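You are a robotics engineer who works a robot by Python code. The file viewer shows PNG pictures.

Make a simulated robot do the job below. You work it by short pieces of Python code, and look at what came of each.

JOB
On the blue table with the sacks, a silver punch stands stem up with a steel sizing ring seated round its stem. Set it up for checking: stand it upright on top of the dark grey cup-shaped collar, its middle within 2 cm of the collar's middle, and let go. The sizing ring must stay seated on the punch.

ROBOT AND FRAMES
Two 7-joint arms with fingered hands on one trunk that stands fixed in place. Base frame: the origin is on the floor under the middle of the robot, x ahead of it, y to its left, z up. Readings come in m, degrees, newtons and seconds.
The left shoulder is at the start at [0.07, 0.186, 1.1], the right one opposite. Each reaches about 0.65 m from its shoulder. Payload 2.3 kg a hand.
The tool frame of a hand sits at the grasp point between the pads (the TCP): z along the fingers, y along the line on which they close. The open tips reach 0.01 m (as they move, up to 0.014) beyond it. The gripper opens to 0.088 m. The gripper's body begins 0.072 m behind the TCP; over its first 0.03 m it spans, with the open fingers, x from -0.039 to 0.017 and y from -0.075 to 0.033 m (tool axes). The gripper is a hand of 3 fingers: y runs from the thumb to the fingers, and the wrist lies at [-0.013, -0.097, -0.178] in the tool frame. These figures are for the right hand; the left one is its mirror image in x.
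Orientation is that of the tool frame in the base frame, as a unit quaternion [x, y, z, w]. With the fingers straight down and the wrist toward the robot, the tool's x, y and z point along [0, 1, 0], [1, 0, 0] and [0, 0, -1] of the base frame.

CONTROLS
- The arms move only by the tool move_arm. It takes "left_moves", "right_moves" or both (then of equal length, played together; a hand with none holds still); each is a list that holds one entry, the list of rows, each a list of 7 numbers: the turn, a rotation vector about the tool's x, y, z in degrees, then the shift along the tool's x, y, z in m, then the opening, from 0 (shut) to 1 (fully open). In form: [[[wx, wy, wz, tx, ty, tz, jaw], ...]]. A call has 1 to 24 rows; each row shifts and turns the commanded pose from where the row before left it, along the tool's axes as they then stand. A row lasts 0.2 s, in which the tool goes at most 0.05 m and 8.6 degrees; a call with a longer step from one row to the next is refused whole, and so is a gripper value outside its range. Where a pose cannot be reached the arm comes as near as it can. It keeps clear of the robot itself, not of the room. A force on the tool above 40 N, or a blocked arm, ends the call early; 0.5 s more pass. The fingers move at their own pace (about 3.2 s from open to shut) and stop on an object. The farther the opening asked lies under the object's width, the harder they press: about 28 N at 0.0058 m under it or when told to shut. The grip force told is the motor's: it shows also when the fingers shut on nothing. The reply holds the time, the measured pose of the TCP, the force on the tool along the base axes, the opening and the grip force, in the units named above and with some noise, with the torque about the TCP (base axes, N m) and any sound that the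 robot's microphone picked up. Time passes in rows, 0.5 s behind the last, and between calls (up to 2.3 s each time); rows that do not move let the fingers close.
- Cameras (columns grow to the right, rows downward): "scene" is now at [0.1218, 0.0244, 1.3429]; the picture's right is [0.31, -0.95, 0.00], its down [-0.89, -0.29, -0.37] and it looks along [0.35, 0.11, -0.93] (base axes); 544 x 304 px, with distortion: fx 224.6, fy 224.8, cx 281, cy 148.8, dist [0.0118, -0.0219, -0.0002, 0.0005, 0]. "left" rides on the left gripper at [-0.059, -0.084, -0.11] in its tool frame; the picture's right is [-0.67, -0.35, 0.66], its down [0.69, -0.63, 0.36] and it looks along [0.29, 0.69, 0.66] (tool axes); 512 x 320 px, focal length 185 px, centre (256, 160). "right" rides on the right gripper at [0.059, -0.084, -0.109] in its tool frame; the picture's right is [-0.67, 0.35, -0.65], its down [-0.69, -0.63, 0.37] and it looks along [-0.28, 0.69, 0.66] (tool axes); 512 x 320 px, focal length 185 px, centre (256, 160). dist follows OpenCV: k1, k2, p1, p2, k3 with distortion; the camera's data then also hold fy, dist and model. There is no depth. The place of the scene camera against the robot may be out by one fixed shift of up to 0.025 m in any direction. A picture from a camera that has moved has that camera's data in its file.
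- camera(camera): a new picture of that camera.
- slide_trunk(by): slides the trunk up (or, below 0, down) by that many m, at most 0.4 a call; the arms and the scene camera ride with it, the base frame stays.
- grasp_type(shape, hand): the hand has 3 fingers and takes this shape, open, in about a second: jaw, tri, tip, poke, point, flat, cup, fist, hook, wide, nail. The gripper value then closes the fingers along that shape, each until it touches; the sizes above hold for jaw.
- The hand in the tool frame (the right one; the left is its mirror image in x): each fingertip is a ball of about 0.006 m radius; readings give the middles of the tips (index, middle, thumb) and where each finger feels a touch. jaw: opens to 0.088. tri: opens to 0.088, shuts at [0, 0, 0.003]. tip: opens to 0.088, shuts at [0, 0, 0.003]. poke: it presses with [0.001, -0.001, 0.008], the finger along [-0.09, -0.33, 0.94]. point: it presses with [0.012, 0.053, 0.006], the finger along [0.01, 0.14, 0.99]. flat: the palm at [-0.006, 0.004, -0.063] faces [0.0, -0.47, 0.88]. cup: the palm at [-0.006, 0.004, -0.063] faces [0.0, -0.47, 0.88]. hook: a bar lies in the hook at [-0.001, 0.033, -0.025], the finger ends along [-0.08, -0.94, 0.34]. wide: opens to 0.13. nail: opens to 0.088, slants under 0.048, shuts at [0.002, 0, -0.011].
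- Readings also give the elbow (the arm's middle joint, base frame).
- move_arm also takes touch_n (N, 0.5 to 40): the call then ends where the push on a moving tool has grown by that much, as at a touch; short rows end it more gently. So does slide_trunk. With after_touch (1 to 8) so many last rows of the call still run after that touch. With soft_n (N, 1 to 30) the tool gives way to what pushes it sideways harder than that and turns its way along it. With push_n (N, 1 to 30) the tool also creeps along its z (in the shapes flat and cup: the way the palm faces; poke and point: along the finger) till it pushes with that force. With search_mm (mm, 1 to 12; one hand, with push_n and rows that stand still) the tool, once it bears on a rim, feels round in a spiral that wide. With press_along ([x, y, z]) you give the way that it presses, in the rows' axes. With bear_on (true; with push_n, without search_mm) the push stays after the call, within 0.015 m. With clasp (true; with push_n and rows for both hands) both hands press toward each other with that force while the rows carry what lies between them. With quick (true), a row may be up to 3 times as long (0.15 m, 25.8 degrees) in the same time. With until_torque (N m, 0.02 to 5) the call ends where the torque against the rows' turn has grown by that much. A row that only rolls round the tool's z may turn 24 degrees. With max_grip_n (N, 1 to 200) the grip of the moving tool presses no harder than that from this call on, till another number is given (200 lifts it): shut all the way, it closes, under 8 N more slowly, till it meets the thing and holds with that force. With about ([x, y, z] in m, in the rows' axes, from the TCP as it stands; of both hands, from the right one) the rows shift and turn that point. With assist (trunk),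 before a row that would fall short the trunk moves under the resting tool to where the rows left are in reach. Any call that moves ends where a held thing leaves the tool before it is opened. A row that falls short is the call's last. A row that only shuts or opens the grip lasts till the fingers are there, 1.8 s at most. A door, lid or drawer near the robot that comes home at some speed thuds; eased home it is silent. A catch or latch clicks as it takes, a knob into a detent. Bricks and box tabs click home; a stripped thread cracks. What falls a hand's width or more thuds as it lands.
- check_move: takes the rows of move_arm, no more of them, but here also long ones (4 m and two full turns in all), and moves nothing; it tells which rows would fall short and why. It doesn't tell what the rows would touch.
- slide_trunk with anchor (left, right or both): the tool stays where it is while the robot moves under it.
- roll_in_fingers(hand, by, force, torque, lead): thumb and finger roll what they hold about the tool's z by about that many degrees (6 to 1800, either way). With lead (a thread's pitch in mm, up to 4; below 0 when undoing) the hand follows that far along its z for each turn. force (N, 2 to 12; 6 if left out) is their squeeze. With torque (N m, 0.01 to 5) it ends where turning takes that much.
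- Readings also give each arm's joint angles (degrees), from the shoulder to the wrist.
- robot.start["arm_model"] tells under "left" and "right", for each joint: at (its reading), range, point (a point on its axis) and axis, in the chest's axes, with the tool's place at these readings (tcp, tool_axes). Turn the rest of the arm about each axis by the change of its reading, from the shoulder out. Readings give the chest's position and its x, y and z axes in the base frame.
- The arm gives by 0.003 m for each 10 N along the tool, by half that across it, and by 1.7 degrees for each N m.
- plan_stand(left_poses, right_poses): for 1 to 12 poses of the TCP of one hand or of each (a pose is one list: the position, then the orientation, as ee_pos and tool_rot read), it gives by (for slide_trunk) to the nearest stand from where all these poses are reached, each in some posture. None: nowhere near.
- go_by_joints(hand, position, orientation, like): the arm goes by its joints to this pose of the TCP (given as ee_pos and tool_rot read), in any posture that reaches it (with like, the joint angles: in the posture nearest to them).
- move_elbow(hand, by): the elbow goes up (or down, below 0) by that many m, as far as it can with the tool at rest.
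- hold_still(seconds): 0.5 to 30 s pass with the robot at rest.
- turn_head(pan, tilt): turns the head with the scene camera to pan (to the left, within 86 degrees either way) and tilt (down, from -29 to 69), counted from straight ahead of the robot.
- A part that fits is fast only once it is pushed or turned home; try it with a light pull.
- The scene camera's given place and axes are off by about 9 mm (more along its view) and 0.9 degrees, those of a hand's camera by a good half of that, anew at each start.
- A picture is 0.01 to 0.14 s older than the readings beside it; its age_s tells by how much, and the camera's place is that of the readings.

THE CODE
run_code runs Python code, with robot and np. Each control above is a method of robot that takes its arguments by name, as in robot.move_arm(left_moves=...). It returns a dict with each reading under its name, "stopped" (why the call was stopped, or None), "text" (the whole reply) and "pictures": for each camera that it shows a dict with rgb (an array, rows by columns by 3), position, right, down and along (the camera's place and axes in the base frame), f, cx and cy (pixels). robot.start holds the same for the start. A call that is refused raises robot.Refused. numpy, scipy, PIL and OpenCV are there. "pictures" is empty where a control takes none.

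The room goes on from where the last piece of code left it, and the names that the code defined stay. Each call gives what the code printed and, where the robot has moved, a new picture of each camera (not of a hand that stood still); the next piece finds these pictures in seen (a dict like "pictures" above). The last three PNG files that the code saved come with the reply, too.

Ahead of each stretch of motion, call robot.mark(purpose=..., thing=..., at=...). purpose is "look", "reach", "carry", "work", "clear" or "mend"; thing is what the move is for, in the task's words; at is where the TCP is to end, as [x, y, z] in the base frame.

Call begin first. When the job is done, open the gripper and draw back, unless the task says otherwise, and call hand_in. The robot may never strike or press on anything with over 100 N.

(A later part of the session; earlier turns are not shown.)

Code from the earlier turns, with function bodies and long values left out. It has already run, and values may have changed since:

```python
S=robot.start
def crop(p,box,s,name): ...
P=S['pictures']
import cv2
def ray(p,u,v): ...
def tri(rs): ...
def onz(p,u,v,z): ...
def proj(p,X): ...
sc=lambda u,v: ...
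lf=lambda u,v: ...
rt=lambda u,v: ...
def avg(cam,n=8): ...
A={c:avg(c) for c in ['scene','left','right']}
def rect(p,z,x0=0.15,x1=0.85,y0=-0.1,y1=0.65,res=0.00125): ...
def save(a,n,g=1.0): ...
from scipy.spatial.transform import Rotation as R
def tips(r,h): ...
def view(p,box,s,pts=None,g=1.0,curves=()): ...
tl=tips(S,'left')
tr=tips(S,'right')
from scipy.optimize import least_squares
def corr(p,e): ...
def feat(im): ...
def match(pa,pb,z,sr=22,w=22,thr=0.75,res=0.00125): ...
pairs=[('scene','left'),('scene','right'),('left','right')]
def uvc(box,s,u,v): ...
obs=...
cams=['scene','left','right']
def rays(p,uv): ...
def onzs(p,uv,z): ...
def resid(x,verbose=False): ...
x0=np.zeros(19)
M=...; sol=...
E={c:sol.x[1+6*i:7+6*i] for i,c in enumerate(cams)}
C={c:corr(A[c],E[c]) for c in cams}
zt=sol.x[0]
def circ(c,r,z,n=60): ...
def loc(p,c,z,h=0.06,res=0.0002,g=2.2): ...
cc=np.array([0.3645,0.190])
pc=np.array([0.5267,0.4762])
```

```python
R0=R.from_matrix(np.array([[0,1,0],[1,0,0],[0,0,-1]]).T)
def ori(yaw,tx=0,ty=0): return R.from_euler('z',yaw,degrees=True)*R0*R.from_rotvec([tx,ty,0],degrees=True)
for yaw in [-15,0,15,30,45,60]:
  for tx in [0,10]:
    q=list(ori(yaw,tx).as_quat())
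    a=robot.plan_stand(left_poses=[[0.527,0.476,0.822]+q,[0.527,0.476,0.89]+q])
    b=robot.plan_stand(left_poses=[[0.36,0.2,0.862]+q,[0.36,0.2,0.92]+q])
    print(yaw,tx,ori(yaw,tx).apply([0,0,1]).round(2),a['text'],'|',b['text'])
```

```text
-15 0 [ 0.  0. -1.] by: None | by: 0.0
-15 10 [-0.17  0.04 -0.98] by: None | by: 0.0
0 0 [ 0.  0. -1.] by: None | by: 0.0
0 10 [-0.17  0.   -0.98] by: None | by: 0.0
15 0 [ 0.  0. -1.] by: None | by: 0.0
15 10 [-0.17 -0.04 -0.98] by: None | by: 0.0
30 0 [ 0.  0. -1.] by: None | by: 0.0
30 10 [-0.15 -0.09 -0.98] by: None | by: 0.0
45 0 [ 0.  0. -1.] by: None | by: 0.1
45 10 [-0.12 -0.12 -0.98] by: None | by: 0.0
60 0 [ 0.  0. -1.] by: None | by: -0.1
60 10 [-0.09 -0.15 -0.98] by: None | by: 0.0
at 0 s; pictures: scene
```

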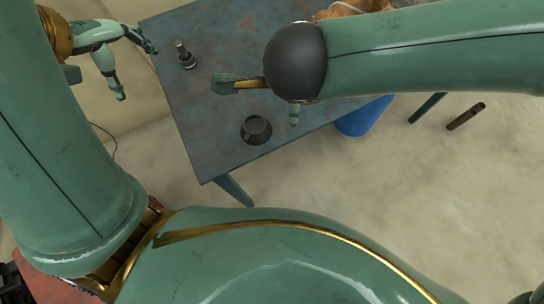

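```python
for yaw in [15,30,45]:
  for tx in [-5,-10,-15,-20,-25,-30]:
    q=list(ori(yaw,tx).as_quat())
    a=robot.plan_stand(left_poses=[[0.527,0.476,0.822]+q,[0.527,0.476,0.87]+q])
    b=robot.plan_stand(left_poses=[[0.36,0.2,0.862]+q,[0.36,0.2,0.91]+q])
    print(yaw,tx,ori(yaw,tx).apply([0,0,1]).round(2),a['text'],'|',b['text'])
AM=S['arm_model']
def fk(h,q,chest=None,axes=None):
    m=AM[h];Rr=np.eye(3);t=np.zeros(3);pts=[]
    for i in range(7):
        p=np.array(m['point'][i]);a=np.array(m['axis'][i]);a=a/np.linalg.norm(a)
        pts.append(Rr@p+t)
        Ri=R.from_rotvec(a*np.radians(q[i]-m['at'][i])).as_matrix()
        t=t+Rr@(p-Ri@p);Rr=Rr@Ri
    c=np.array(S['chest position'] if chest is None else chest);Ax=np.array(S['chest axes'] if axes is None else axes).T
    return c+Ax@(Rr@np.array(m['tcp'])+t),Ax@Rr@np.array(m['tool_axes']).T,c+np.array(pts)@Ax.T
print(fk('left',S['left_joint angles']))
print(fk('right',S['right_joint angles']))
for e in [2,10,20,30,40,50,60]:
    q=list(S['left_joint angles']);q[3]=e;p=fk('left',q)[2];print(e,np.linalg.norm(p[5]-p[1]))
```

```text
15 -5 [ 0.08  0.02 -1.  ] by: None | by: 0.0
15 -10 [ 0.17  0.04 -0.98] by: None | by: 0.1
15 -15 [ 0.25  0.07 -0.97] by: -0.1 | by: 0.1
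15 -20 [ 0.33  0.09 -0.94] by: -0.1 | by: 0.1
15 -25 [ 0.41  0.11 -0.91] by: -0.1 | by: 0.1
15 -30 [ 0.48  0.13 -0.87] by: -0.1 | by: 0.1
30 -5 [ 0.08  0.04 -1.  ] by: None | by: 0.0
30 -10 [ 0.15  0.09 -0.98] by: -0.1 | by: 0.0
30 -15 [ 0.22  0.13 -0.97] by: -0.1 | by: 0.1
30 -20 [ 0.3   0.17 -0.94] by: -0.1 | by: 0.1
30 -25 [ 0.37  0.21 -0.91] by: -0.1 | by: 0.1
30 -30 [ 0.43  0.25 -0.87] by: -0.1 | by: 0.1
45 -5 [ 0.06  0.06 -1.  ] by: None | by: 0.1
45 -10 [ 0.12  0.12 -0.98] by: -0.1 | by: 0.1
45 -15 [ 0.18  0.18 -0.97] by: -0.1 | by: 0.1
45 -20 [ 0.24  0.24 -0.94] by: -0.1 | by: 0.1
45 -25 [ 0.3   0.3  -0.91] by: -0.1 | by: 0.0
45 -30 [ 0.35  0.35 -0.87] by: -0.1 | by: 0.0
(array([0.29259806, 0.34340817, 1.02463661]), array([[ 0.00105751,  1.00002422,  0.00179167],
       [ 1.00000508, -0.00103398,  0.00127568],
       [ 0.00127701,  0.00179049, -1.00003032]]), array([[0.0695267 , 0.1326872 , 1.09948925],
       [0.06953782, 0.18648741, 1.09947627],
       [0.09636908, 0.1760776 , 1.16179288],
       [0.16801283, 0.17298538, 1.30683157],
       [0.18542725, 0.23854077, 1.28443235],
       [0.19540801, 0.35587778, 1.20225847],
       [0.22861089, 0.35597885, 1.15840762]]))
(array([0.33724808, 0.06710559, 1.01092038]), array([[ 0.00239177,  1.00002257,  0.00204344],
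       [ 1.00000386, -0.00236713,  0.00102893],
       [ 0.0010281 ,  0.00204357, -1.00003105]]), array([[ 0.06947202, -0.13171385,  1.09954449],
       [ 0.06946093, -0.18541406,  1.09955726],
       [ 0.11616826, -0.179906  ,  1.14955337],
       [ 0.22843138, -0.14506625,  1.26071501],
       [ 0.24300104, -0.07639577,  1.24782041],
       [ 0.24000312,  0.0544885 ,  1.18857279],
       [ 0.27321257,  0.05445668,  1.14472714]]))
2 0.440736276875678
10 0.4423359363726232
20 0.44130983836980187
30 0.4369304008179846
40 0.4292311124161918
50 0.41827086899005
60 0.40413355326703193
at 0 s; pictures: scene
```

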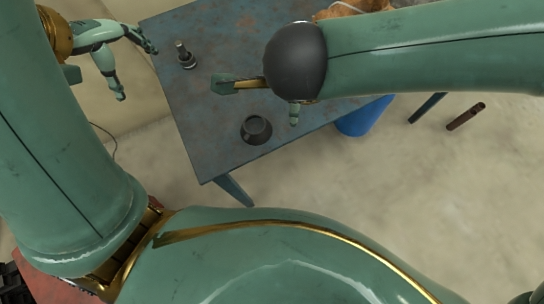

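```python
from scipy.spatial.transform import Slerp
def ori(yaw,lean=0,tx=0): return R.from_euler('z',yaw,degrees=True)*R0*R.from_euler('x',tx,degrees=True)*R.from_euler('y',-lean,degrees=True)
def torows(p0,r0,poses):
    rows=[];p=np.array(p0,float);r=r0
    for pp,rr,j in poses:
        rows.append([float(v) for v in list((r.inv()*rr).as_rotvec(degrees=True))+list(r.inv().apply(np.array(pp)-p))+[j]]);p=np.array(pp);r=rr
    return rows
def ease(n):
    v=np.minimum(1,np.minimum(np.arange(1,n+1),np.arange(n,0,-1))/2.5);return np.cumsum(v)/v.sum()
def line(p0,r0,j0,p1,r1,j1,n):
    sl=Slerp([0,1],R.concatenate([r0,r1]))
    return [(np.array(p0)*(1-s)+np.array(p1)*s,sl(min(s,1)),j0*(1-s)+j1*s) for s in ease(n)]
p0=np.array(S['left_ee_pos']);r0=R.from_quat(S['left_tool_rot'])
for lean,tx in [(25,0),(30,0),(35,0),(40,0),(30,-4)]:
  for yaw in [60,70,80]:
    r1=ori(yaw,lean,tx)
    ps=line(p0,r0,1,[0.52,0.472,0.875],r1,.65,14)+[([0.527,0.476,0.85],r1,.65),([0.527,0.476,0.822],r1,.65)]
    c=robot.check_move(left_moves=[torows(p0,r0,ps)])
    w=np.array([0.527,0.476,0.822])+r1.apply([0.013,-0.097,-0.178])
    print(lean,tx,yaw,r1.apply([0,0,1]).round(2),np.linalg.norm(w-[0.0695,0.1865,1.0995]).round(3),c['text'][:300])
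def side(p,c,h=0.05,z0=0.72,z1=0.87,res=0.0002,g=2.2):
    d=np.array(c[:2])-p['position'][:2];d/=np.linalg.norm(d);t=np.array([d[1],-d[0]])
    Z,U=np.meshgrid(z1-res*np.arange(int(round((z1-z0)/res))),-h+res*np.arange(int(round(2*h/res))),indexing='ij')
    X=np.stack([c[0]+U.ravel()*t[0],c[1]+U.ravel()*t[1],Z.ravel()],1)
    uv=proj(p,X).reshape(*Z.shape,2).astype(np.float32)
    a=np.clip(cv2.remap(np.asarray(p['rgb'],np.float32),uv[...,0],uv[...,1],cv2.INTER_CUBIC)*g,0,255).astype(np.uint8).copy()
    for k in range(0,a.shape[1],int(round(0.01/res))):
        for l in range(0,a.shape[0],int(round(0.01/res))): cv2.circle(a,(k,l),1,(255,0,0) if k==a.shape[1]//2 else (255,255,0),-1)
    return a
save(np.hstack([side(C[c],pc) for c in cams]),'a.png')
```

```text
25 0 60 [ 0.37 -0.21 -0.91] 0.434 every row is in reach
left fingertips at the last pose, as now bent (base frame): [[0.555, 0.515, 0.822], [0.545, 0.522, 0.815], [0.501, 0.431, 0.821]]
25 0 70 [ 0.4  -0.14 -0.91] 0.429 left hand would fall short: row 15 (row 15: joint 7 at its end (1 is at the shoulder); short by 0.024 m and 0.0 degrees; another posture of the arm reaches the last pose; with assist the robot looks for a place from which the rows are in reach)
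left fingertips at the last pose, as now bent (base fra
25 0 80 [ 0.42 -0.07 -0.91] 0.43 every row is in reach
left fingertips at the last pose, as now bent (base frame): [[0.54, 0.523, 0.822], [0.528, 0.526, 0.816], [0.518, 0.426, 0.821]]
30 0 60 [ 0.43 -0.25 -0.87] 0.431 every row is in reach
left fingertips at the last pose, as now bent (base frame): [[0.555, 0.515, 0.823], [0.545, 0.521, 0.815], [0.501, 0.431, 0.821]]
30 0 70 [ 0.47 -0.17 -0.87] 0.424 every row is in reach
left fingertips at the last pose, as now bent (base frame): [[0.548, 0.519, 0.823], [0.537, 0.524, 0.815], [0.509, 0.428, 0.821]]
30 0 80 [ 0.49 -0.09 -0.87] 0.422 every row is in reach
left fingertips at the last pose, as now bent (base frame): [[0.54, 0.522, 0.823], [0.529, 0.525, 0.815], [0.518, 0.426, 0.821]]
35 0 60 [ 0.5  -0.29 -0.82] 0.43 every row is in reach
left fingertips at the last pose, as now bent (base frame): [[0.555, 0.515, 0.823], [0.546, 0.521, 0.815], [0.501, 0.431, 0.821]]
35 0 70 [ 0.54 -0.2  -0.82] 0.421 every row is in reach
left fingertips at the last pose, as now bent (base frame): [[0.547, 0.519, 0.823], [0.538, 0.524, 0.814], [0.509, 0.428, 0.821]]
35 0 80 [ 0.56 -0.1  -0.82] 0.417 every row is in reach
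left fingertips at the last pose, as now bent (base frame): [[0.539, 0.522, 0.823], [0.529, 0.525, 0.814], [0.518, 0.426, 0.821]]
40 0 60 [ 0.56 -0.32 -0.77] 0.43 every row is in reach
left fingertips at the last pose, as now bent (base frame): [[0.555, 0.515, 0.824], [0.547, 0.521, 0.814], [0.501, 0.431, 0.821]]
40 0 70 [ 0.6  -0.22 -0.77] 0.418 every row is in reach
left fingertips at the last pose, as now bent (base frame): [[0.548, 0.519, 0.824], [0.538, 0.524, 0.814], [0.509, 0.428, 0.821]]
40 0 80 [ 0.63 -0.11 -0.77] 0.412 every row is in reach
left fingertips at the last pose, as now bent (base frame): [[0.539, 0.522, 0.824], [0.53, 0.525, 0.814], [0.518, 0.426, 0.821]]
30 -4 60 [ 0.46 -0.2  -0.86] 0.425 every row is in reach
left fingertips at the last pose, as now bent (base frame): [[0.555, 0.514, 0.826], [0.545, 0.522, 0.819], [0.501, 0.431, 0.818]]
30 -4 70 [ 0.49 -0.11 -0.86] 0.419 every row is in reach
left fingertips at the last pose, as now bent (base frame): [[0.547, 0.519, 0.826], [0.537, 0.524, 0.819], [0.509, 0.428, 0.818]]
30 -4 80 [ 0.5  -0.03 -0.86] 0.418 every row is in reach
left fingertips at the last pose, as now bent (base frame): [[0.539, 0.522, 0.826], [0.528, 0.526, 0.819], [0.518, 0.426, 0.818]]
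at 0 s; pictures: scene, a.png
```

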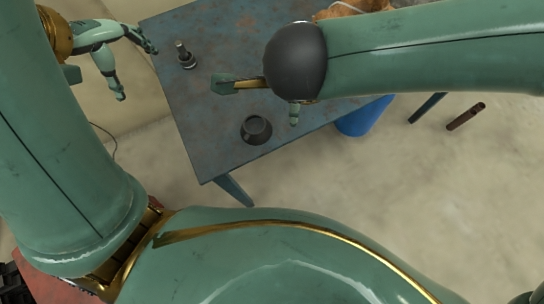

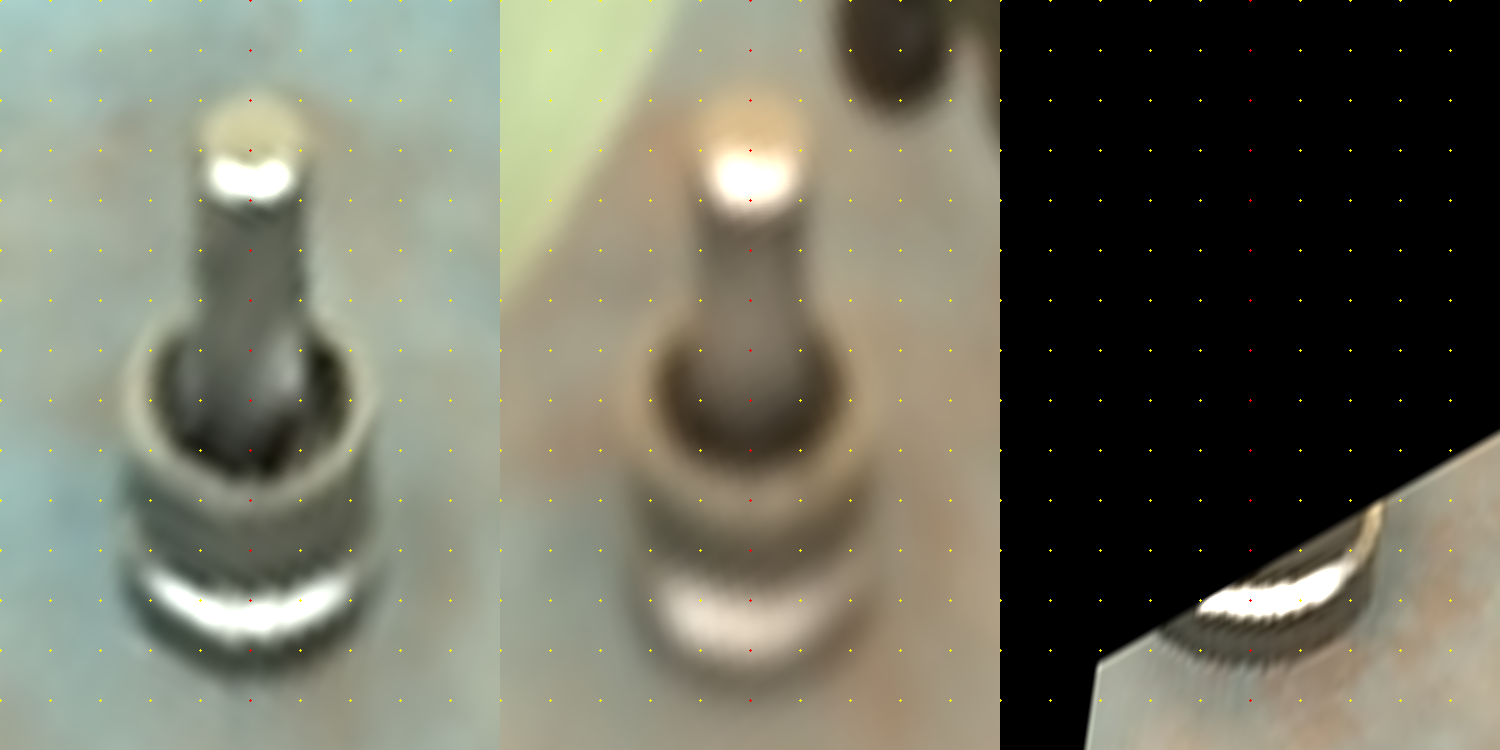

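```python
def ikpath(q0,poses,h='left',chest=None):
    q=np.array(q0,float);out=[];lo,hi=np.array(AM[h]['range']).T
    for pp,rr,j in poses:
        qp=q.copy()
        def f(q):
            p,Rm,_=fk(h,q,chest);return np.r_[(p+[.004,.002,0]-pp)*1000,(R.from_matrix(Rm)*rr.inv()).as_rotvec()*300,(q-qp)*0.03]
        s=least_squares(f,np.clip(q,lo+.01,hi-.01),bounds=(lo,hi));q=s.x;out.append((q.round(0),fk(h,q,chest)[2][3].round(2),np.abs(s.fun[:6]).max().round(1)))
    return out
for (y1,l,y2) in [(70,30,0),(75,30,10),(75,30,30),(-10,-35,-60),(-10,-38,-80),(-10,-38,-45)]:
    r1=ori(y1,l);r2=ori(y2,l)
    key=[(p0,r0,1),([0.52,0.472,0.875],r1,.65),([0.527,0.476,0.822],r1,.65),([0.522,0.47,0.885],r1,0),([0.353,0.193,0.885],r2,0),([0.353,0.193,0.862],r2,0),([0.33,0.22,0.96],r2,.6)]
    c=robot.check_move(left_moves=[torows(p0,r0,key[1:])])
    print(y1,l,y2,c['text'].split('\n')[0])
    ps=[];idx=[]
    for a,b in zip(key[:-1],key[1:]):
        ps+=line(*a,*b,8);idx.append(len(ps)-1)
    o=ikpath(S['left_joint angles'],ps)
    for i in idx:print('   ',o[i])
```

```text
70 30 0 every row is in reach
    (array([113.,  32., -15.,  63., -71.,   1., 118.]), array([0.25, 0.31, 1.15]), np.float64(0.0))
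    (array([ 96.,  36.,  -2.,  48., -72.,  -2., 115.]), array([0.26, 0.32, 1.1 ]), np.float64(0.0))
    (array([115.,  33., -12.,  64., -72.,  -2., 115.]), array([0.25, 0.32, 1.16]), np.float64(0.0))
    (array([131.,   6., -29., 132., -64.,  61.,  56.]), array([0.25, 0.22, 1.23]), np.float64(0.0))
    (array([125.,   8., -27., 130., -61.,  63.,  52.]), array([0.27, 0.23, 1.21]), np.float64(0.0))
    (array([149.,   1., -44., 136., -87.,  63.,  72.]), array([0.2 , 0.21, 1.29]), np.float64(0.0))
75 30 10 every row is in reach
    (array([111.,  26., -21.,  64., -56.,   0., 114.]), array([0.27, 0.3 , 1.15]), np.float64(0.0))
    (array([ 96.,  29., -13.,  50., -55.,  -1., 114.]), array([0.27, 0.3 , 1.1 ]), np.float64(0.0))
    (array([114.,  27., -19.,  65., -57.,  -2., 113.]), array([0.26, 0.3 , 1.16]), np.float64(0.0))
    (array([128.,  -4., -31., 139., -51.,  69.,  60.]), array([0.26, 0.18, 1.22]), np.float64(0.0))
    (array([121.,  -2., -29., 136., -47.,  71.,  57.]), array([0.28, 0.19, 1.2 ]), np.float64(0.0))
    (array([146.,  -7., -47., 143., -76.,  68.,  73.]), array([0.21, 0.17, 1.28]), np.float64(0.0))
75 30 30 left hand would fall short: row 4, 6 (row 4: joint 4 at its end (1 is at the shoulder); short by 0.021 m and 3.0 degrees; the last pose is in reach with the trunk moved by -0.15 m; with assist the robot looks for a place from which the rows are in reach)
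    (array([111.,  26., -21.,  64., -56.,   0., 114.]), array([0.27, 0.3 , 1.15]), np.float64(0.0))
    (array([ 96.,  29., -13.,  50., -55.,  -1., 114.]), array([0.27, 0.3 , 1.1 ]), np.float64(0.0))
    (array([114.,  27., -19.,  65., -57.,  -2., 113.]), array([0.26, 0.3 , 1.16]), np.float64(0.0))
    (array([124., -18., -27., 144., -28.,  69.,  75.]), array([0.26, 0.13, 1.21]), np.float64(11.2))
    (array([119., -15., -23., 144., -21.,  73.,  69.]), array([0.27, 0.14, 1.19]), np.float64(3.1))
    (array([163.,   8., -30., 144., -55.,  33.,  69.]), array([0.15, 0.23, 1.31]), np.float64(24.2))
-10 -35 -60 left hand would fall short: row 4, 6 (row 4: joint 4 at its end (1 is at the shoulder); short by 0.013 m and 2.0 degrees; the last pose is in reach with the trunk moved by -0.1 m; with assist the robot looks for a place from which the rows are in reach)
    (array([101.,  11., -47.,  61., -65.,  27.,  52.]), array([0.29, 0.25, 1.13]), np.float64(0.0))
    (array([ 88.,  16., -44.,  47., -64.,  22.,  55.]), array([0.28, 0.26, 1.08]), np.float64(0.0))
    (array([102.,  10., -48.,  62., -68.,  27.,  55.]), array([0.29, 0.24, 1.13]), np.float64(0.0))
    (array([124., -23., -29., 144., -40.,  80., -22.]), array([0.26, 0.11, 1.2 ]), np.float64(8.7))
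    (array([120., -18., -25., 144., -34.,  81., -30.]), array([0.27, 0.12, 1.19]), np.float64(1.3))
    (array([155.,  -8., -36., 144., -74.,  59., -14.]), array([0.18, 0.17, 1.3 ]), np.float64(20.8))
-10 -38 -80 every row is in reach
    (array([100.,   9., -49.,  64., -57.,  26.,  45.]), array([0.29, 0.24, 1.12]), np.float64(0.0))
    (array([ 88.,  13., -46.,  49., -53.,  21.,  46.]), array([0.29, 0.26, 1.08]), np.float64(0.0))
    (array([102.,   8., -49.,  65., -60.,  26.,  47.]), array([0.29, 0.24, 1.13]), np.float64(0.0))
    (array([113., -23., -45., 140., -56.,  98., -32.]), array([0.28, 0.11, 1.17]), np.float64(0.0))
    (array([108., -21., -42., 137., -52.,  98., -34.]), array([0.28, 0.12, 1.15]), np.float64(0.0))
    (array([125., -22., -63., 144., -79., 104., -28.]), array([0.25, 0.12, 1.22]), np.float64(0.7))
-10 -38 -45 left hand would fall short: row 4, 5, 6 (row 4: joint 4 at its end (1 is at the shoulder); short by 0.04 m and 4.0 degrees; the last pose is in reach with the trunk moved by -0.15 m; with assist the robot looks for a place from which the rows are in reach)
    (array([100.,   9., -49.,  64., -57.,  26.,  45.]), array([0.29, 0.24, 1.12]), np.float64(0.0))
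    (array([ 88.,  13., -46.,  49., -53.,  21.,  46.]), array([0.29, 0.26, 1.08]), np.float64(0.0))
    (array([102.,   8., -49.,  65., -60.,  26.,  47.]), array([0.29, 0.24, 1.13]), np.float64(0.0))
    (array([130., -23., -12., 144., -13.,  65., -26.]), array([0.25, 0.1 , 1.22]), np.float64(21.3))
    (array([122., -23., -12., 144.,  -9.,  73., -28.]), array([0.26, 0.1 , 1.19]), np.float64(11.4))
    (array([166.,   6., -14., 144., -35.,  27., -36.]), array([0.15, 0.21, 1.31]), np.float64(42.1))
at 0 s; pictures: scene
```

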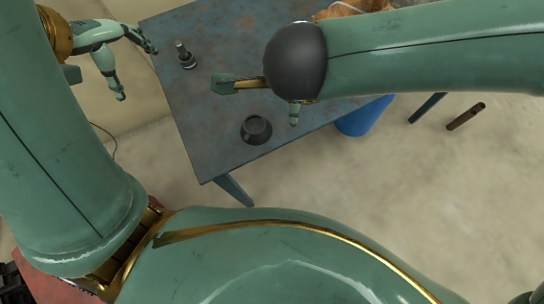

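```python
r1=ori(70,30)
G=np.array([0.5267,0.4762,0.822])
pre=G-0.055*r1.apply([0,0,1])
ps=line(p0,r0,1,pre,r1,.62,14)
rows=torows(p0,r0,ps)
print(np.abs(np.array(rows)).max(0))
c=robot.check_move(left_moves=[rows]);print(c['text'])
if c['text'].startswith('every row'):
    robot.mark(purpose='reach',thing='silver punch',at=[float(v) for v in G])
    r=robot.move_arm(left_moves=[rows]);print(r['text'])
    cp,cr=pre.copy(),r1
```

```text
[1.48373703 2.0967424  5.50621758 0.00993568 0.01885636 0.01543409
 0.98774194]
every row is in reach
left fingertips at the last pose, as now bent (base frame): [[0.522, 0.528, 0.871], [0.511, 0.533, 0.863], [0.483, 0.437, 0.869]]
time_s: 3.6
left_ee_pos: [0.5037, 0.4855, 0.8692]
left_tool_rot: [0.168, 0.951, -0.043, 0.256]
left_ft_force: [-0.5, 0.7, -0.5]
left_ft_torque: [-0.01, 0.02, -0.01]
left_opening: 0.0547
left_grip_force: 0.1
left_shape: jaw
left_fingertips: [[-0.0042, 0.0326, 0.003], [0.009, 0.0329, 0.0038], [-0.0003, -0.0338, 0.0035]]
left_joint angles: [111.3, 28.1, -26.9, 66.3, -65.5, 10.6, 121.2]
left_elbow: [0.2603, 0.3049, 1.1495]
right_ee_pos: [0.3415, 0.0677, 1.0113]
right_tool_rot: [0.708, 0.707, 0.0, 0.0]
right_ft_force: [0.3, 0.4, -0.3]
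right_ft_torque: [0.01, -0.04, 0.02]
right_opening: 0.088
right_grip_force: 0.0
right_shape: jaw
right_fingertips: [[0.0042, 0.0492, 0.0023], [-0.0092, 0.0493, 0.003], [0.0005, -0.0495, 0.0009]]
right_joint angles: [137.2, -4.3, 74.2, 104.5, 95.9, 71.6, -73.5]
right_elbow: [0.2263, -0.1479, 1.2617]
left joints allow a turn about the tool's z of: [60.0, -40.0]
trunk travel left (down, up): [-0.658, 0.182]
chest position: [0.0056, 0.0036, 1.1004]
chest axes: [[1.0, 0.0, -0.0049], [0.0, 1.0, -0.0031], [0.0049, 0.0031, 1.0]]
head pan, tilt: [17.9, 68.3]
at 4 s; pictures: scene, left
```

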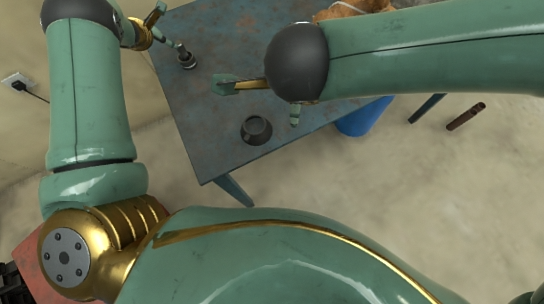

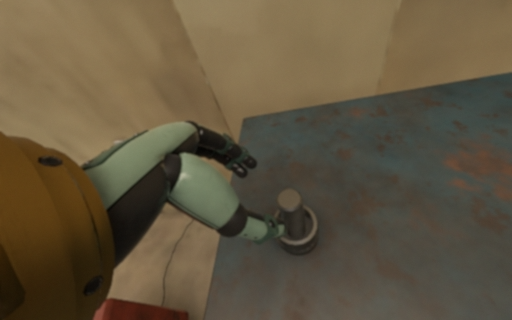

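```python
A['left2']=avg('left',6);rd2=r
L2=corr(A['left2'],E['left'])
cur=[circ(pc,.011,.84),circ(pc,.025,.791),circ(pc,.0255,.758)]
save(view(L2,(210,140,340,270),7,tips(r,'left'),1.8,cur),'a.png')
save(np.hstack([rect(C['scene'],zt),rect(L2,zt),rect(C['right'],zt)]),'b.png',1.6)
```

```text
at 4 s; pictures: a.png, b.png
```

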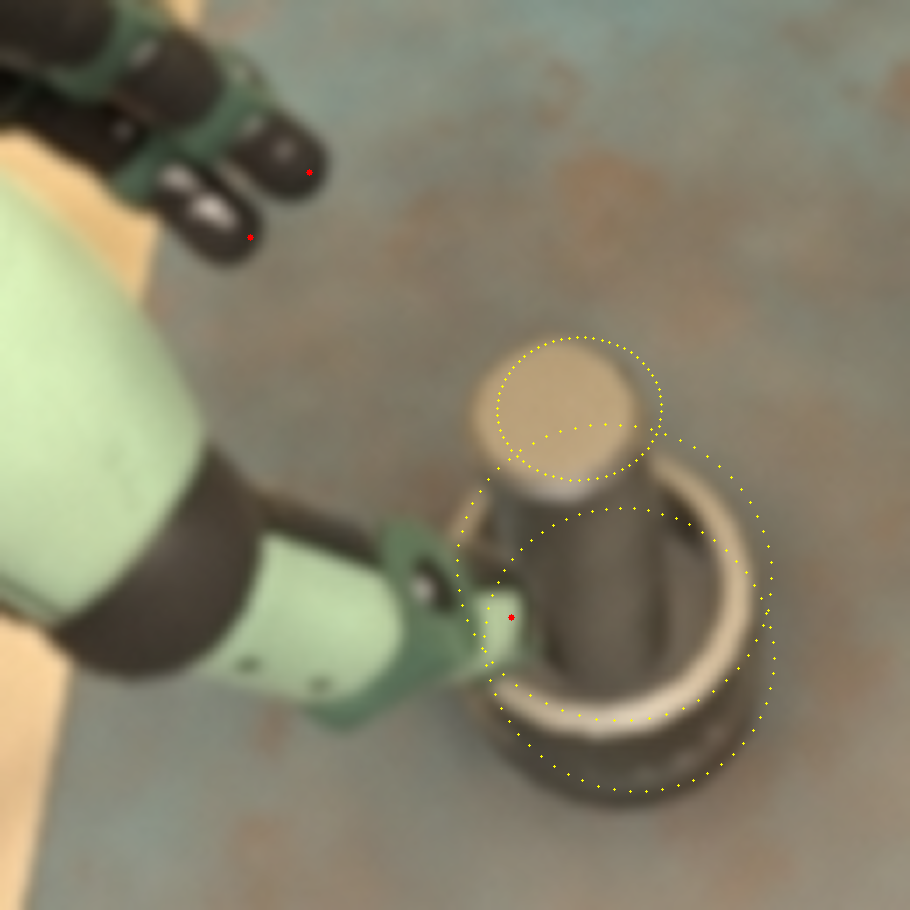

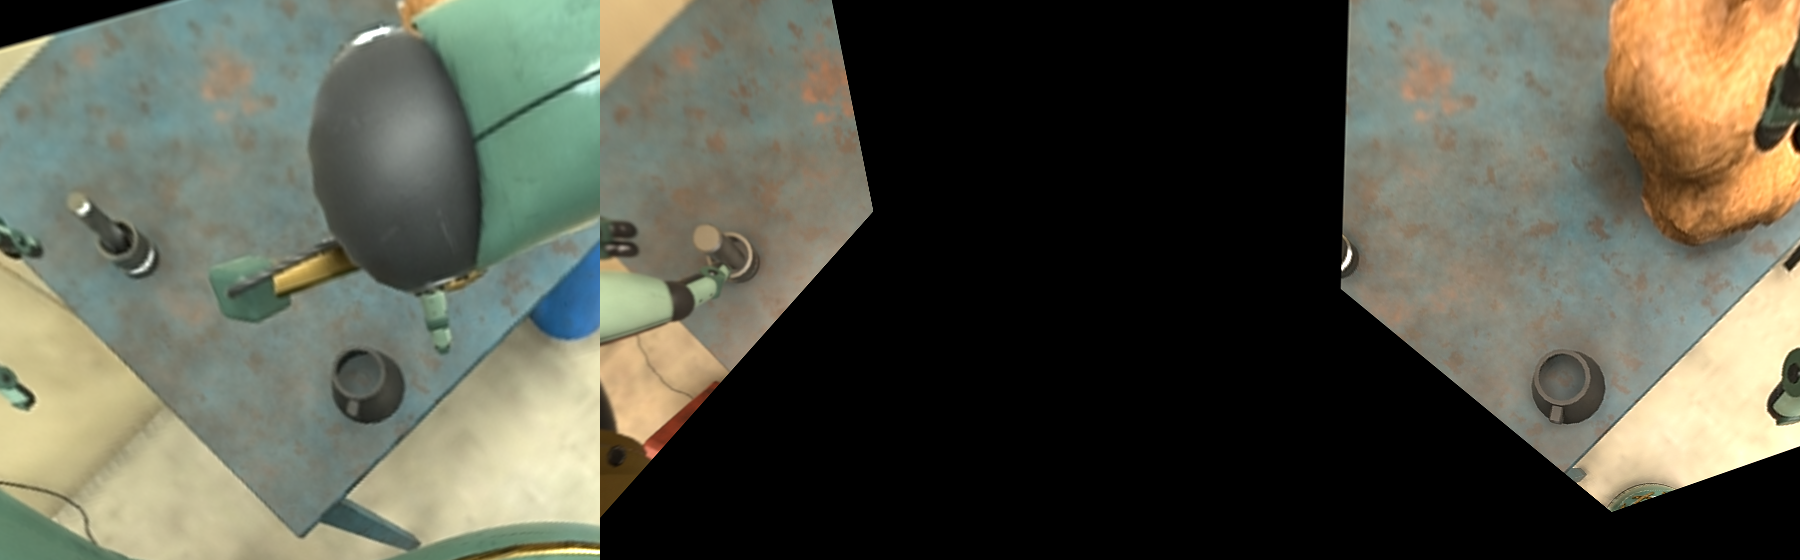

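```python
def intool(p,r,h='left'):
    Rt=R.from_quat(r[h+'_tool_rot']).inv()
    return Rt.apply(p['position']-np.array(r[h+'_ee_pos'])),Rt.apply(np.stack([p['right'],p['down'],p['along']]))
np.set_printoptions(precision=4,suppress=True)
print(intool(A['left'],S));print(intool(A['left2'],rd2))
print(rd2['pictures'].keys())
for k,p in rd2['pictures'].items(): print(k,{a:b for a,b in p.items() if a!='rgb'})
print({a:b for a,b in A['left2'].items() if a not in('rgb','r')})
print({a:b for a,b in seen['scene'].items() if a not in('rgb','r')})
print(A['left2']['r'].keys())
```

```text
(array([-0.0591, -0.0851, -0.1079]), array([[-0.6694, -0.351 ,  0.6548],
       [ 0.6867, -0.6286,  0.3652],
       [ 0.2834,  0.694 ,  0.6617]]))
(array([-0.0581, -0.0834, -0.1093]), array([[-0.6685, -0.3503,  0.6561],
       [ 0.687 , -0.6288,  0.3641],
       [ 0.2851,  0.6941,  0.661 ]]))
dict_keys([])
{'position': array([0.4708, 0.4082, 0.9926]), 'right': array([ 0.7335, -0.6382, -0.234 ]), 'down': array([-0.6009, -0.4477, -0.6621]), 'along': array([ 0.3177,  0.6263, -0.7119]), 'f': 185.4, 'cx': 256.0, 'cy': 160.0, 'age_s': 0.041}
{'position': array([0.1237, 0.0257, 1.3427]), 'right': array([ 0.3069, -0.9518,  0.0014]), 'down': array([-0.886 , -0.2862, -0.3648]), 'along': array([ 0.3476,  0.1107, -0.9311]), 'f': 224.6, 'cx': 281.0, 'cy': 148.8, 'fy': 224.8, 'dist': array([ 0.0118, -0.0219, -0.0002,  0.0005,  0.    ]), 'model': 'radial', 'age_s': 0.05}
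dict_keys(['stopped', 'text', 'taken', 'pictures'])
at 4 s; pictures: none, as the robot has not moved
```

```python
tl2=tips(rd2,'left')
b2=(210,140)
obs2=obs+[('left2',tl2[0],uvc(b2,7,292,165),.7),('left2',tl2[1],uvc(b2,7,229,232),.7),('left2',tl2[2],uvc(b2,7,487,617),2.5)]
C['left2']=L2
def match(pa,pb,z,sr=22,w=22,thr=0.75,res=0.00125,step=14):
    a=rect(pa,z);b=rect(pb,z);fa=feat(a);fb=feat(b);out=[]
    def ok(im):
        g=im.mean(2);return g.std()<7 and g.min()>40 and g.max()<135
    for i in range(w+sr,a.shape[0]-w-sr,step):
        for j in range(w+sr,a.shape[1]-w-sr,step):
            if not ok(a[i-w:i+w+1,j-w:j+w+1]):continue
            m=cv2.matchTemplate(fb[i-w-sr:i+w+sr+1,j-w-sr:j+w+sr+1],fa[i-w:i+w+1,j-w:j+w+1],cv2.TM_CCOEFF_NORMED)
            k,l=np.unravel_index(m.argmax(),m.shape)
            if m.max()<thr or k in(0,2*sr) or l in (0,2*sr):continue
            i2=i+k-sr;j2=j+l-sr
            if not ok(b[i2-w:i2+w+1,j2-w:j2+w+1]):continue
            dk=.5*(m[k-1,l]-m[k+1,l])/(m[k-1,l]-2*m[k,l]+m[k+1,l]);dl=.5*(m[k,l-1]-m[k,l+1])/(m[k,l-1]-2*m[k,l]+m[k,l+1])
            Xa=[0.85-i*res,0.65-j*res,z];Xb=[0.85-(i2+dk)*res,0.65-(j2+dl)*res,z]
            out.append((proj(pa,Xa)[0],proj(pb,Xb)[0]))
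    return out
for a in ['scene','right','left']: M[(a,'left2')]=match(C[a],L2,zt,sr=9,w=18)
M={k:v for k,v in M.items() if len(v)}
print({k:len(v) for k,v in M.items()})
views={'scene':'scene','left':'left','right':'right','left2':'left'}
def build(x):
    Cc={}
    for k,(v,c) in enumerate(views.items()):
        i=cams.index(c);Cc[v]=corr(A[v],x[1+6*i:7+6*i]+x[19+9*k:25+9*k])
    return Cc
def resid2(x,verbose=False):
    Cc=build(x);r=[]
    for (a,b),m in M.items():
        m=np.array(m);e=(onzs(Cc[a],m[:,0],x[0])-onzs(Cc[b],m[:,1],x[0]))[:,:2];r+=list(e.ravel()/.0008)
        if verbose:print(a,b,np.median(np.abs(e)),e.std())
    for c,X,uv,s in obs2:
        k=list(views).index(c)
        e=proj(Cc[c],X+x[25+9*k:28+9*k])[0]-uv;r+=list(e/s)
        if verbose:print(c,e)
    for i,c in enumerate(cams):
        s=np.array([.01,.01,.014,.01,.01,.01]) if c=='scene' else np.array([.004,.004,.008,.006,.006,.006])
        r+=list(x[1+6*i:7+6*i]/s)
    r+=list((x[19:].reshape(-1,9)/np.array([.0005]*3+[.001]*3+[.0007]*3)).ravel())
    return np.array(r)
sol2=least_squares(resid2,np.r_[sol.x,np.zeros(9*len(views))],loss='soft_l1',x_scale=0.01)
resid2(sol2.x,True);print(sol2.x[0],sol2.x[1:19].reshape(3,6),sol2.x[19:].reshape(-1,9))
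C=build(sol2.x);zt=sol2.x[0];E={c:sol2.x[1+6*i:7+6*i] for i,c in enumerate(cams)}
st,e=tri([ray(C['scene'],*sc(241,167)),ray(C['left'],*lf(97,378)),ray(C['left2'],*uvc(b2,7,556,416))]);print('stem top',st,e)
print('collar top',tri([ray(C['scene'],*sc(623,569)),ray(C['left'],*lf(880,175)),ray(C['right'],*rt(387,677))]))
pc=st[:2]
cur=[circ(pc,.011,st[2]),circ(pc,.025,zt+.033),circ(pc,.0255,zt)]
save(view(C['left2'],(210,140,340,270),7,tl2,1.8,cur),'a.png')
save(np.hstack([loc(C[c],pc,zt,h=.04) for c in views]),'b.png')
```

```text
{('scene', 'left'): 243, ('scene', 'right'): 159, ('left', 'right'): 317, ('scene', 'left2'): 197, ('right', 'left2'): 81, ('left', 'left2'): 88}
scene left 0.00028511123215815837 0.000757494195912093
scene right 0.0002508309302145517 0.00050111034200268
left right 0.0002178121088352719 0.0006732106733843877
scene left2 0.000337077027889765 0.001208947198922528
right left2 0.0002158176454264693 0.0003325807450128955
left left2 0.0005579752338430721 0.0012669852961520235
left [-0.3835  0.2742]
left [ 0.1451 -0.0949]
left [-0.6669 -0.3287]
right [0.5511 0.9774]
right [-0.2817 -0.0055]
right [ 1.6561 -3.7346]
scene [-1.0219 -0.3384]
scene [ 0.3869 -0.5314]
scene [-0.5515  0.4684]
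scene [0.3547 0.5516]
left2 [0.2664 0.3272]
left2 [ 0.9549 -0.0228]
left2 [-0.0036 -1.3561]
0.7624366307901767 [[-0.0045  0.0008  0.0202 -0.0035 -0.017   0.0113]
 [ 0.0007  0.0005 -0.0082 -0.0037 -0.004   0.0066]
 [-0.0016 -0.0038  0.0125  0.0009  0.0112  0.0022]] [[-0.      0.      0.     -0.     -0.0001  0.0001  0.0002 -0.0001 -0.0002]
 [-0.0003 -0.0003  0.0004  0.0008  0.0004  0.0008 -0.0002 -0.0004 -0.0002]
 [-0.     -0.      0.      0.      0.0001  0.0001 -0.0003  0.001  -0.    ]
 [ 0.0003  0.0003 -0.0004 -0.001  -0.0005 -0.0006 -0.0008  0.0009  0.0004]]
stem top [0.5227 0.4742 0.843 ] [np.float64(0.0007), np.float64(0.001), np.float64(0.0004)]
collar top (array([0.3626, 0.1909, 0.8034]), [np.float64(0.0017), np.float64(0.0011), np.float64(0.0009)])
at 4 s; pictures: a.png, b.png
```

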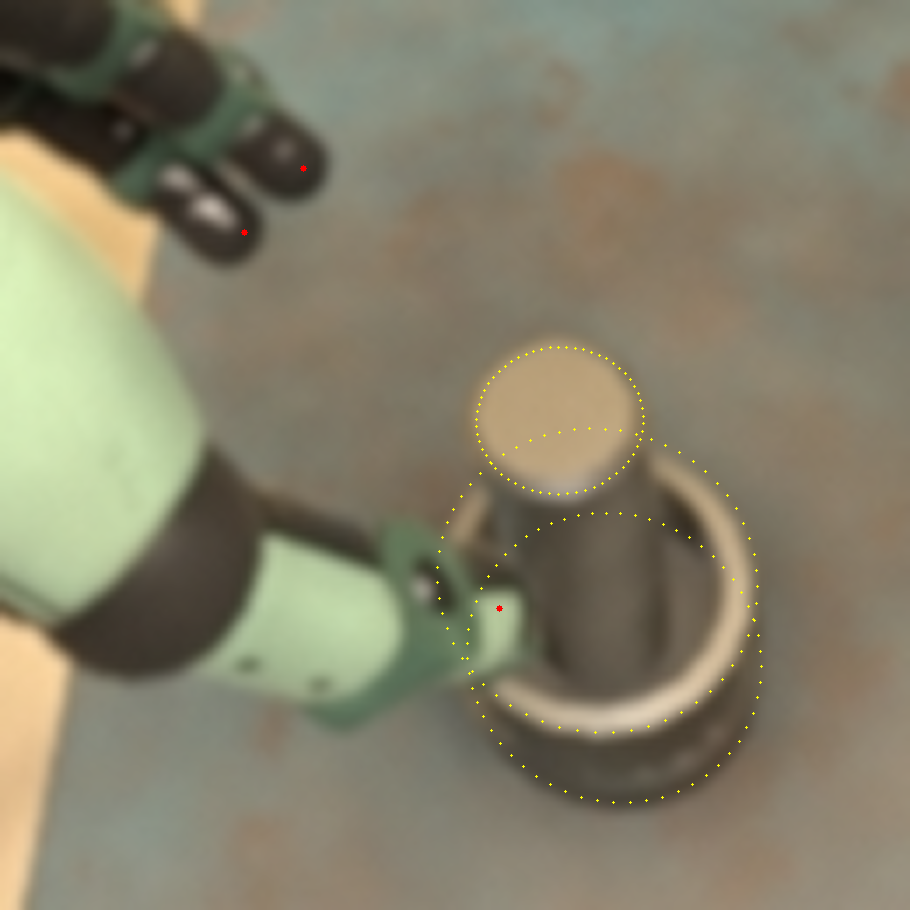

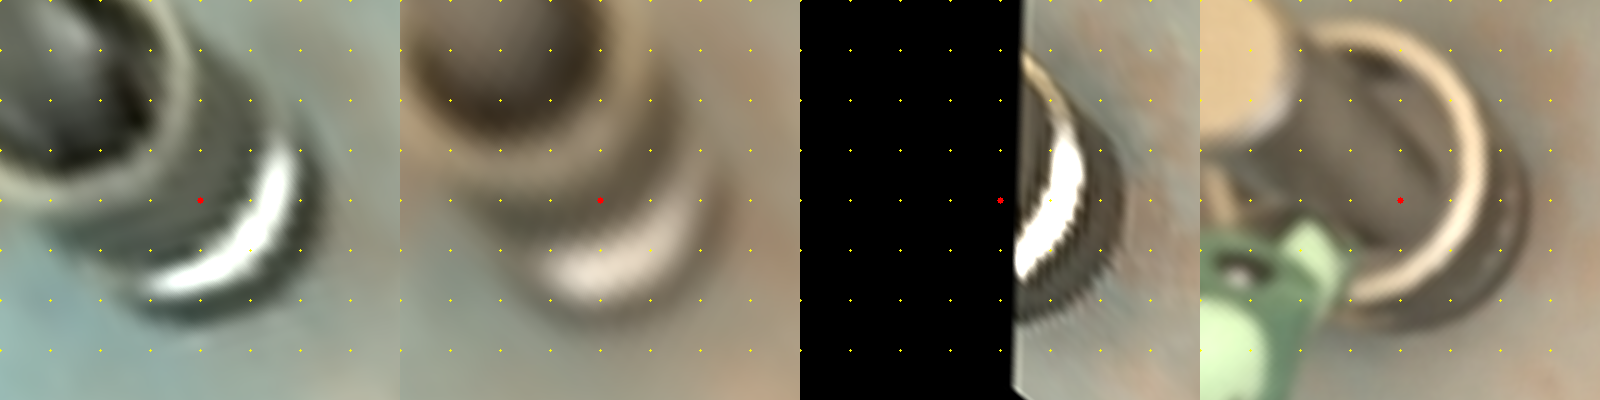

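```python
G=np.array([pc[0],pc[1],0.822])-r1.apply([0.001,0,0.0035])
now=np.array([0.5029,0.4862,0.8695])
ps=line(now,r1,.62,G,r1,.48,6)
rows=torows(now,r1,ps)
c=robot.check_move(left_moves=[rows]);print(c['text'],G)
if c['text'].startswith('every row'):
    robot.mark(purpose='reach',thing='silver punch',at=[float(v) for v in G])
    r=robot.move_arm(left_moves=[rows]);print(r['text'])
    A['left3']=avg('left',4);L3=corr(A['left3'],E['left']);rd3=r
    print(intool(A['left3'],r))
    save(view(L3,(210,140,340,280),7,tips(r,'left'),1.8,cur),'a.png')
```

```text
every row is in reach
left fingertips at the last pose, as now bent (base frame): [[0.536, 0.502, 0.826], [0.524, 0.506, 0.819], [0.509, 0.44, 0.823]] [0.5219 0.4745 0.8255]
time_s: 5.3
left_ee_pos: [0.5227, 0.477, 0.8248]
left_tool_rot: [0.168, 0.951, -0.044, 0.254]
left_ft_force: [0.6, -0.9, 0.0]
left_ft_torque: [-0.01, 0.02, -0.01]
left_opening: 0.042
left_grip_force: 0.1
left_shape: jaw
left_fingertips: [[-0.005, 0.0271, 0.0032], [0.0084, 0.0271, 0.0041], [0.0001, -0.028, 0.0017]]
left_joint angles: [98.4, 29.3, -17.5, 53.2, -67.0, 5.8, 123.7]
left_elbow: [0.2667, 0.3059, 1.107]
right_ee_pos: [0.3413, 0.0678, 1.0113]
right_tool_rot: [0.708, 0.707, 0.0, 0.0]
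right_ft_force: [-0.5, 0.3, 0.0]
right_ft_torque: [-0.01, -0.04, 0.03]
right_opening: 0.088
right_grip_force: 0.1
right_shape: jaw
right_fingertips: [[0.0042, 0.0492, 0.0023], [-0.0092, 0.0493, 0.003], [0.0005, -0.0495, 0.0009]]
right_joint angles: [137.3, -4.3, 74.2, 104.6, 95.9, 71.6, -73.4]
right_elbow: [0.2263, -0.1479, 1.2617]
left joints allow a turn about the tool's z of: [50.0, 0.0]
trunk travel left (down, up): [-0.658, 0.182]
chest position: [0.0057, 0.0037, 1.1004]
chest axes: [[1.0, 0.0, -0.005], [0.0, 1.0, -0.0032], [0.005, 0.0032, 1.0]]
head pan, tilt: [17.9, 68.3]
(array([-0.0586, -0.0837, -0.1088]), array([[-0.6713, -0.3458,  0.6556],
       [ 0.6836, -0.6309,  0.3673],
       [ 0.2867,  0.6946,  0.6598]]))
at 5 s; pictures: scene, left, a.png
```

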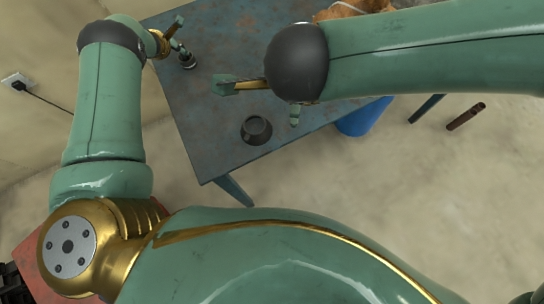

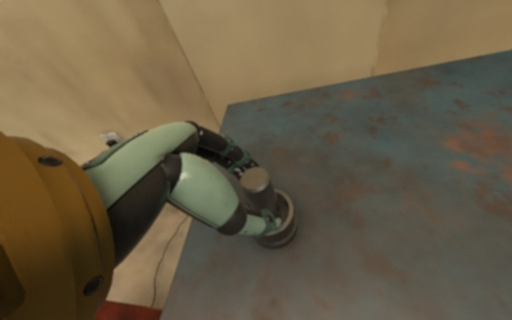

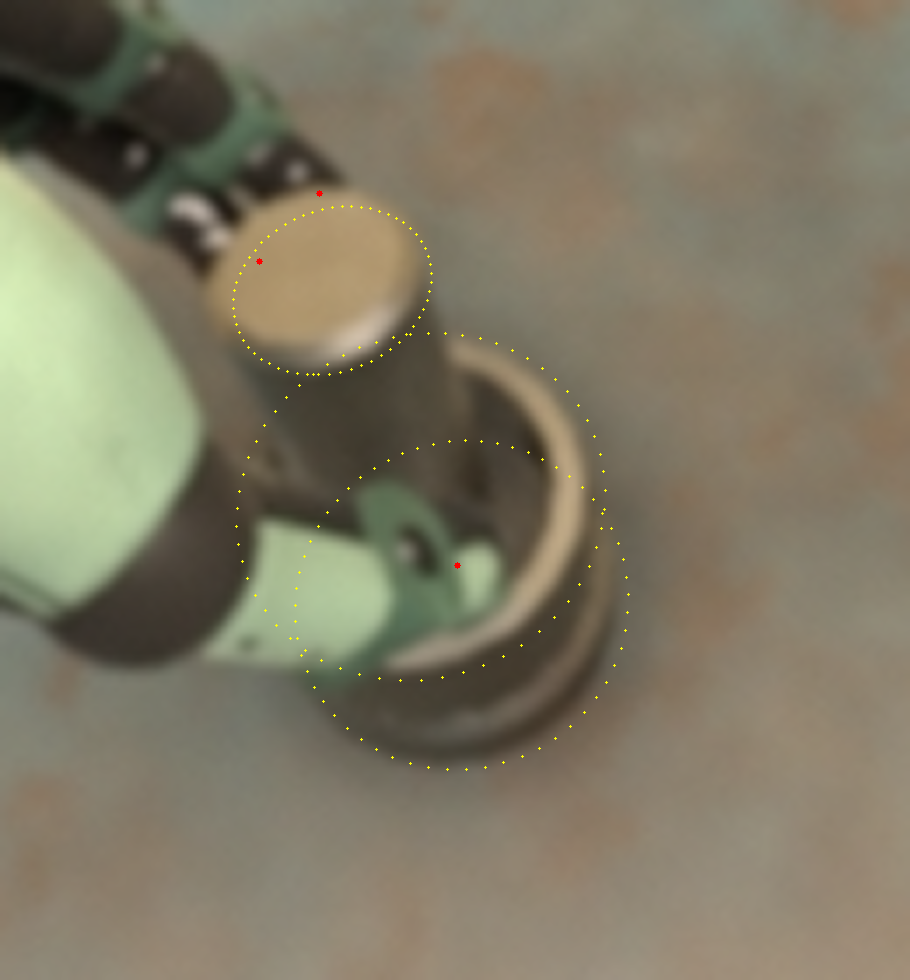

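```python
s3=onz(L3,*uvc(b2,7,315,273),0.843);print(s3)
rel=R.from_quat(r['left_tool_rot']).inv().apply(np.r_[s3[:2],0.8215]-np.array(r['left_ee_pos']));print(rel)
if abs(rel[0]-.001)<.0025 and abs(rel[1])<.003:
    r=robot.move_arm(left_moves=[[[0,0,0,0,0,0,0.14],[0,0,0,0,0,0,0.14]]]);print(r['text'])
    A['left4']=avg('left',4);L4=corr(A['left4'],E['left']);rd4=r
    save(view(L4,(210,140,340,280),7,tips(r,'left'),1.8,cur),'a.png')
```

```text
[0.5228 0.4769 0.843 ]
[ 0.0016 -0.      0.0029]
time_s: 7.0
left_ee_pos: [0.5242, 0.4761, 0.8259]
left_tool_rot: [0.168, 0.951, -0.044, 0.254]
left_ft_force: [1.1, 0.5, -0.4]
left_mean force: [0.43, -0.42, 0.03]
left_ft_torque: [0.05, 0.0, -0.07]
left_opening: 0.0159
left_grip_force: 20.6
left_shape: jaw
left_fingertips: [[-0.0036, 0.0129, 0.0029], [0.009, 0.0138, 0.0039], [-0.0001, -0.016, 0.0019]]
left_touch: [[-0.0028, 0.0102, 0.0024], [0.008, 0.011, 0.003], [0.0008, -0.0116, 0.0016]]
left_joint angles: [98.4, 29.3, -17.6, 53.2, -66.9, 5.8, 123.7]
left_elbow: [0.2667, 0.3059, 1.107]
right_ee_pos: [0.3415, 0.0679, 1.0113]
right_tool_rot: [0.708, 0.707, 0.0, 0.0]
right_ft_force: [-0.3, 0.3, -0.9]
right_mean force: [0.01, -0.07, -0.11]
right_ft_torque: [-0.02, -0.03, -0.01]
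right_opening: 0.088
right_grip_force: 0.1
right_shape: jaw
right_fingertips: [[0.0042, 0.0492, 0.0023], [-0.0092, 0.0493, 0.003], [0.0005, -0.0495, 0.0009]]
right_joint angles: [137.3, -4.3, 74.3, 104.7, 96.0, 71.7, -73.3]
right_elbow: [0.2263, -0.1479, 1.2617]
left joints allow a turn about the tool's z of: [50.0, 0.0]
trunk travel left (down, up): [-0.658, 0.182]
chest position: [0.0061, 0.0037, 1.1]
chest axes: [[1.0, 0.0, -0.0056], [0.0, 1.0, -0.0033], [0.0056, 0.0033, 1.0]]
head pan, tilt: [17.9, 68.3]
at 7 s; pictures: scene, left, a.png
```

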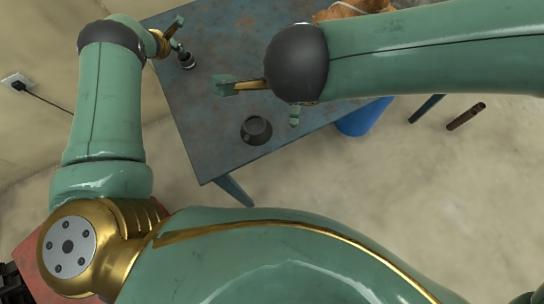

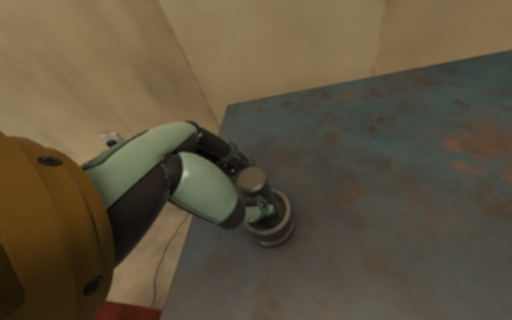

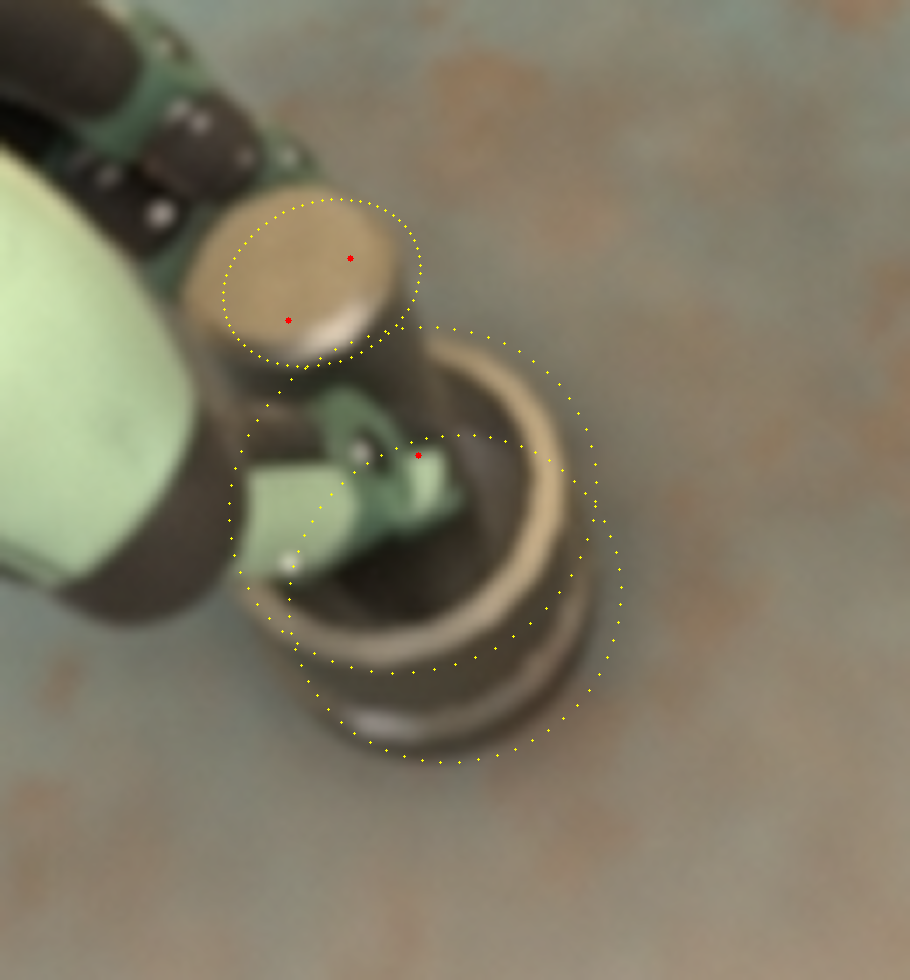

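```python
r2=ori(0,30)
robot.mark(purpose='carry',thing='silver punch with sizing ring',at=[0.351,0.195,0.866])
now=np.array([0.5235,0.4765,0.8255])
up=now+[-0.003,-0.002,0.03]
rows=torows(now,r1,line(now,r1,.1,up,r1,.1,5))
r=robot.move_arm(left_moves=[rows]);print(r['text'])
A['left5']=avg('left',4);L5=corr(A['left5'],E['left']);rd5=r
save(np.hstack([view(L4,(210,140,340,280),6,None,1.8),view(L5,(210,140,340,280),6,None,1.8)]),'a.png')
```

```text
time_s: 8.4
left_ee_pos: [0.5213, 0.4748, 0.8549]
left_tool_rot: [0.168, 0.951, -0.045, 0.254]
left_ft_force: [-0.3, -0.1, -5.4]
left_ft_torque: [0.0, 0.0, -0.01]
left_opening: 0.0147
left_grip_force: 28.2
left_shape: jaw
left_fingertips: [[-0.005, 0.0126, 0.003], [0.009, 0.0138, 0.0039], [0.0003, -0.0153, 0.0018]]
left_touch: [[-0.0049, 0.0093, 0.0024], [0.0099, 0.0113, 0.0024], [0.0019, -0.0121, 0.0021]]
left_joint angles: [107.0, 26.2, -24.3, 62.1, -66.6, 8.2, 125.0]
left_elbow: [0.2691, 0.2921, 1.1367]
right_ee_pos: [0.342, 0.0687, 1.0102]
right_tool_rot: [0.708, 0.707, -0.001, 0.001]
right_ft_force: [0.1, 0.5, -0.9]
right_ft_torque: [-0.02, 0.02, -0.01]
right_opening: 0.088
right_grip_force: 0.0
right_shape: jaw
right_fingertips: [[0.0042, 0.0492, 0.0023], [-0.0092, 0.0493, 0.003], [0.0005, -0.0495, 0.0009]]
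right_joint angles: [137.5, -4.0, 74.3, 105.0, 95.9, 71.6, -73.2]
right_elbow: [0.2283, -0.1496, 1.2661]
left joints allow a turn about the tool's z of: [60.0, 0.0]
trunk travel left (down, up): [-0.658, 0.182]
chest position: [0.0076, 0.0056, 1.1004]
chest axes: [[1.0, -0.0001, -0.0065], [0.0, 1.0, -0.0046], [0.0065, 0.0046, 1.0]]
head pan, tilt: [17.9, 68.3]
at 8 s; pictures: scene, left, a.png
```

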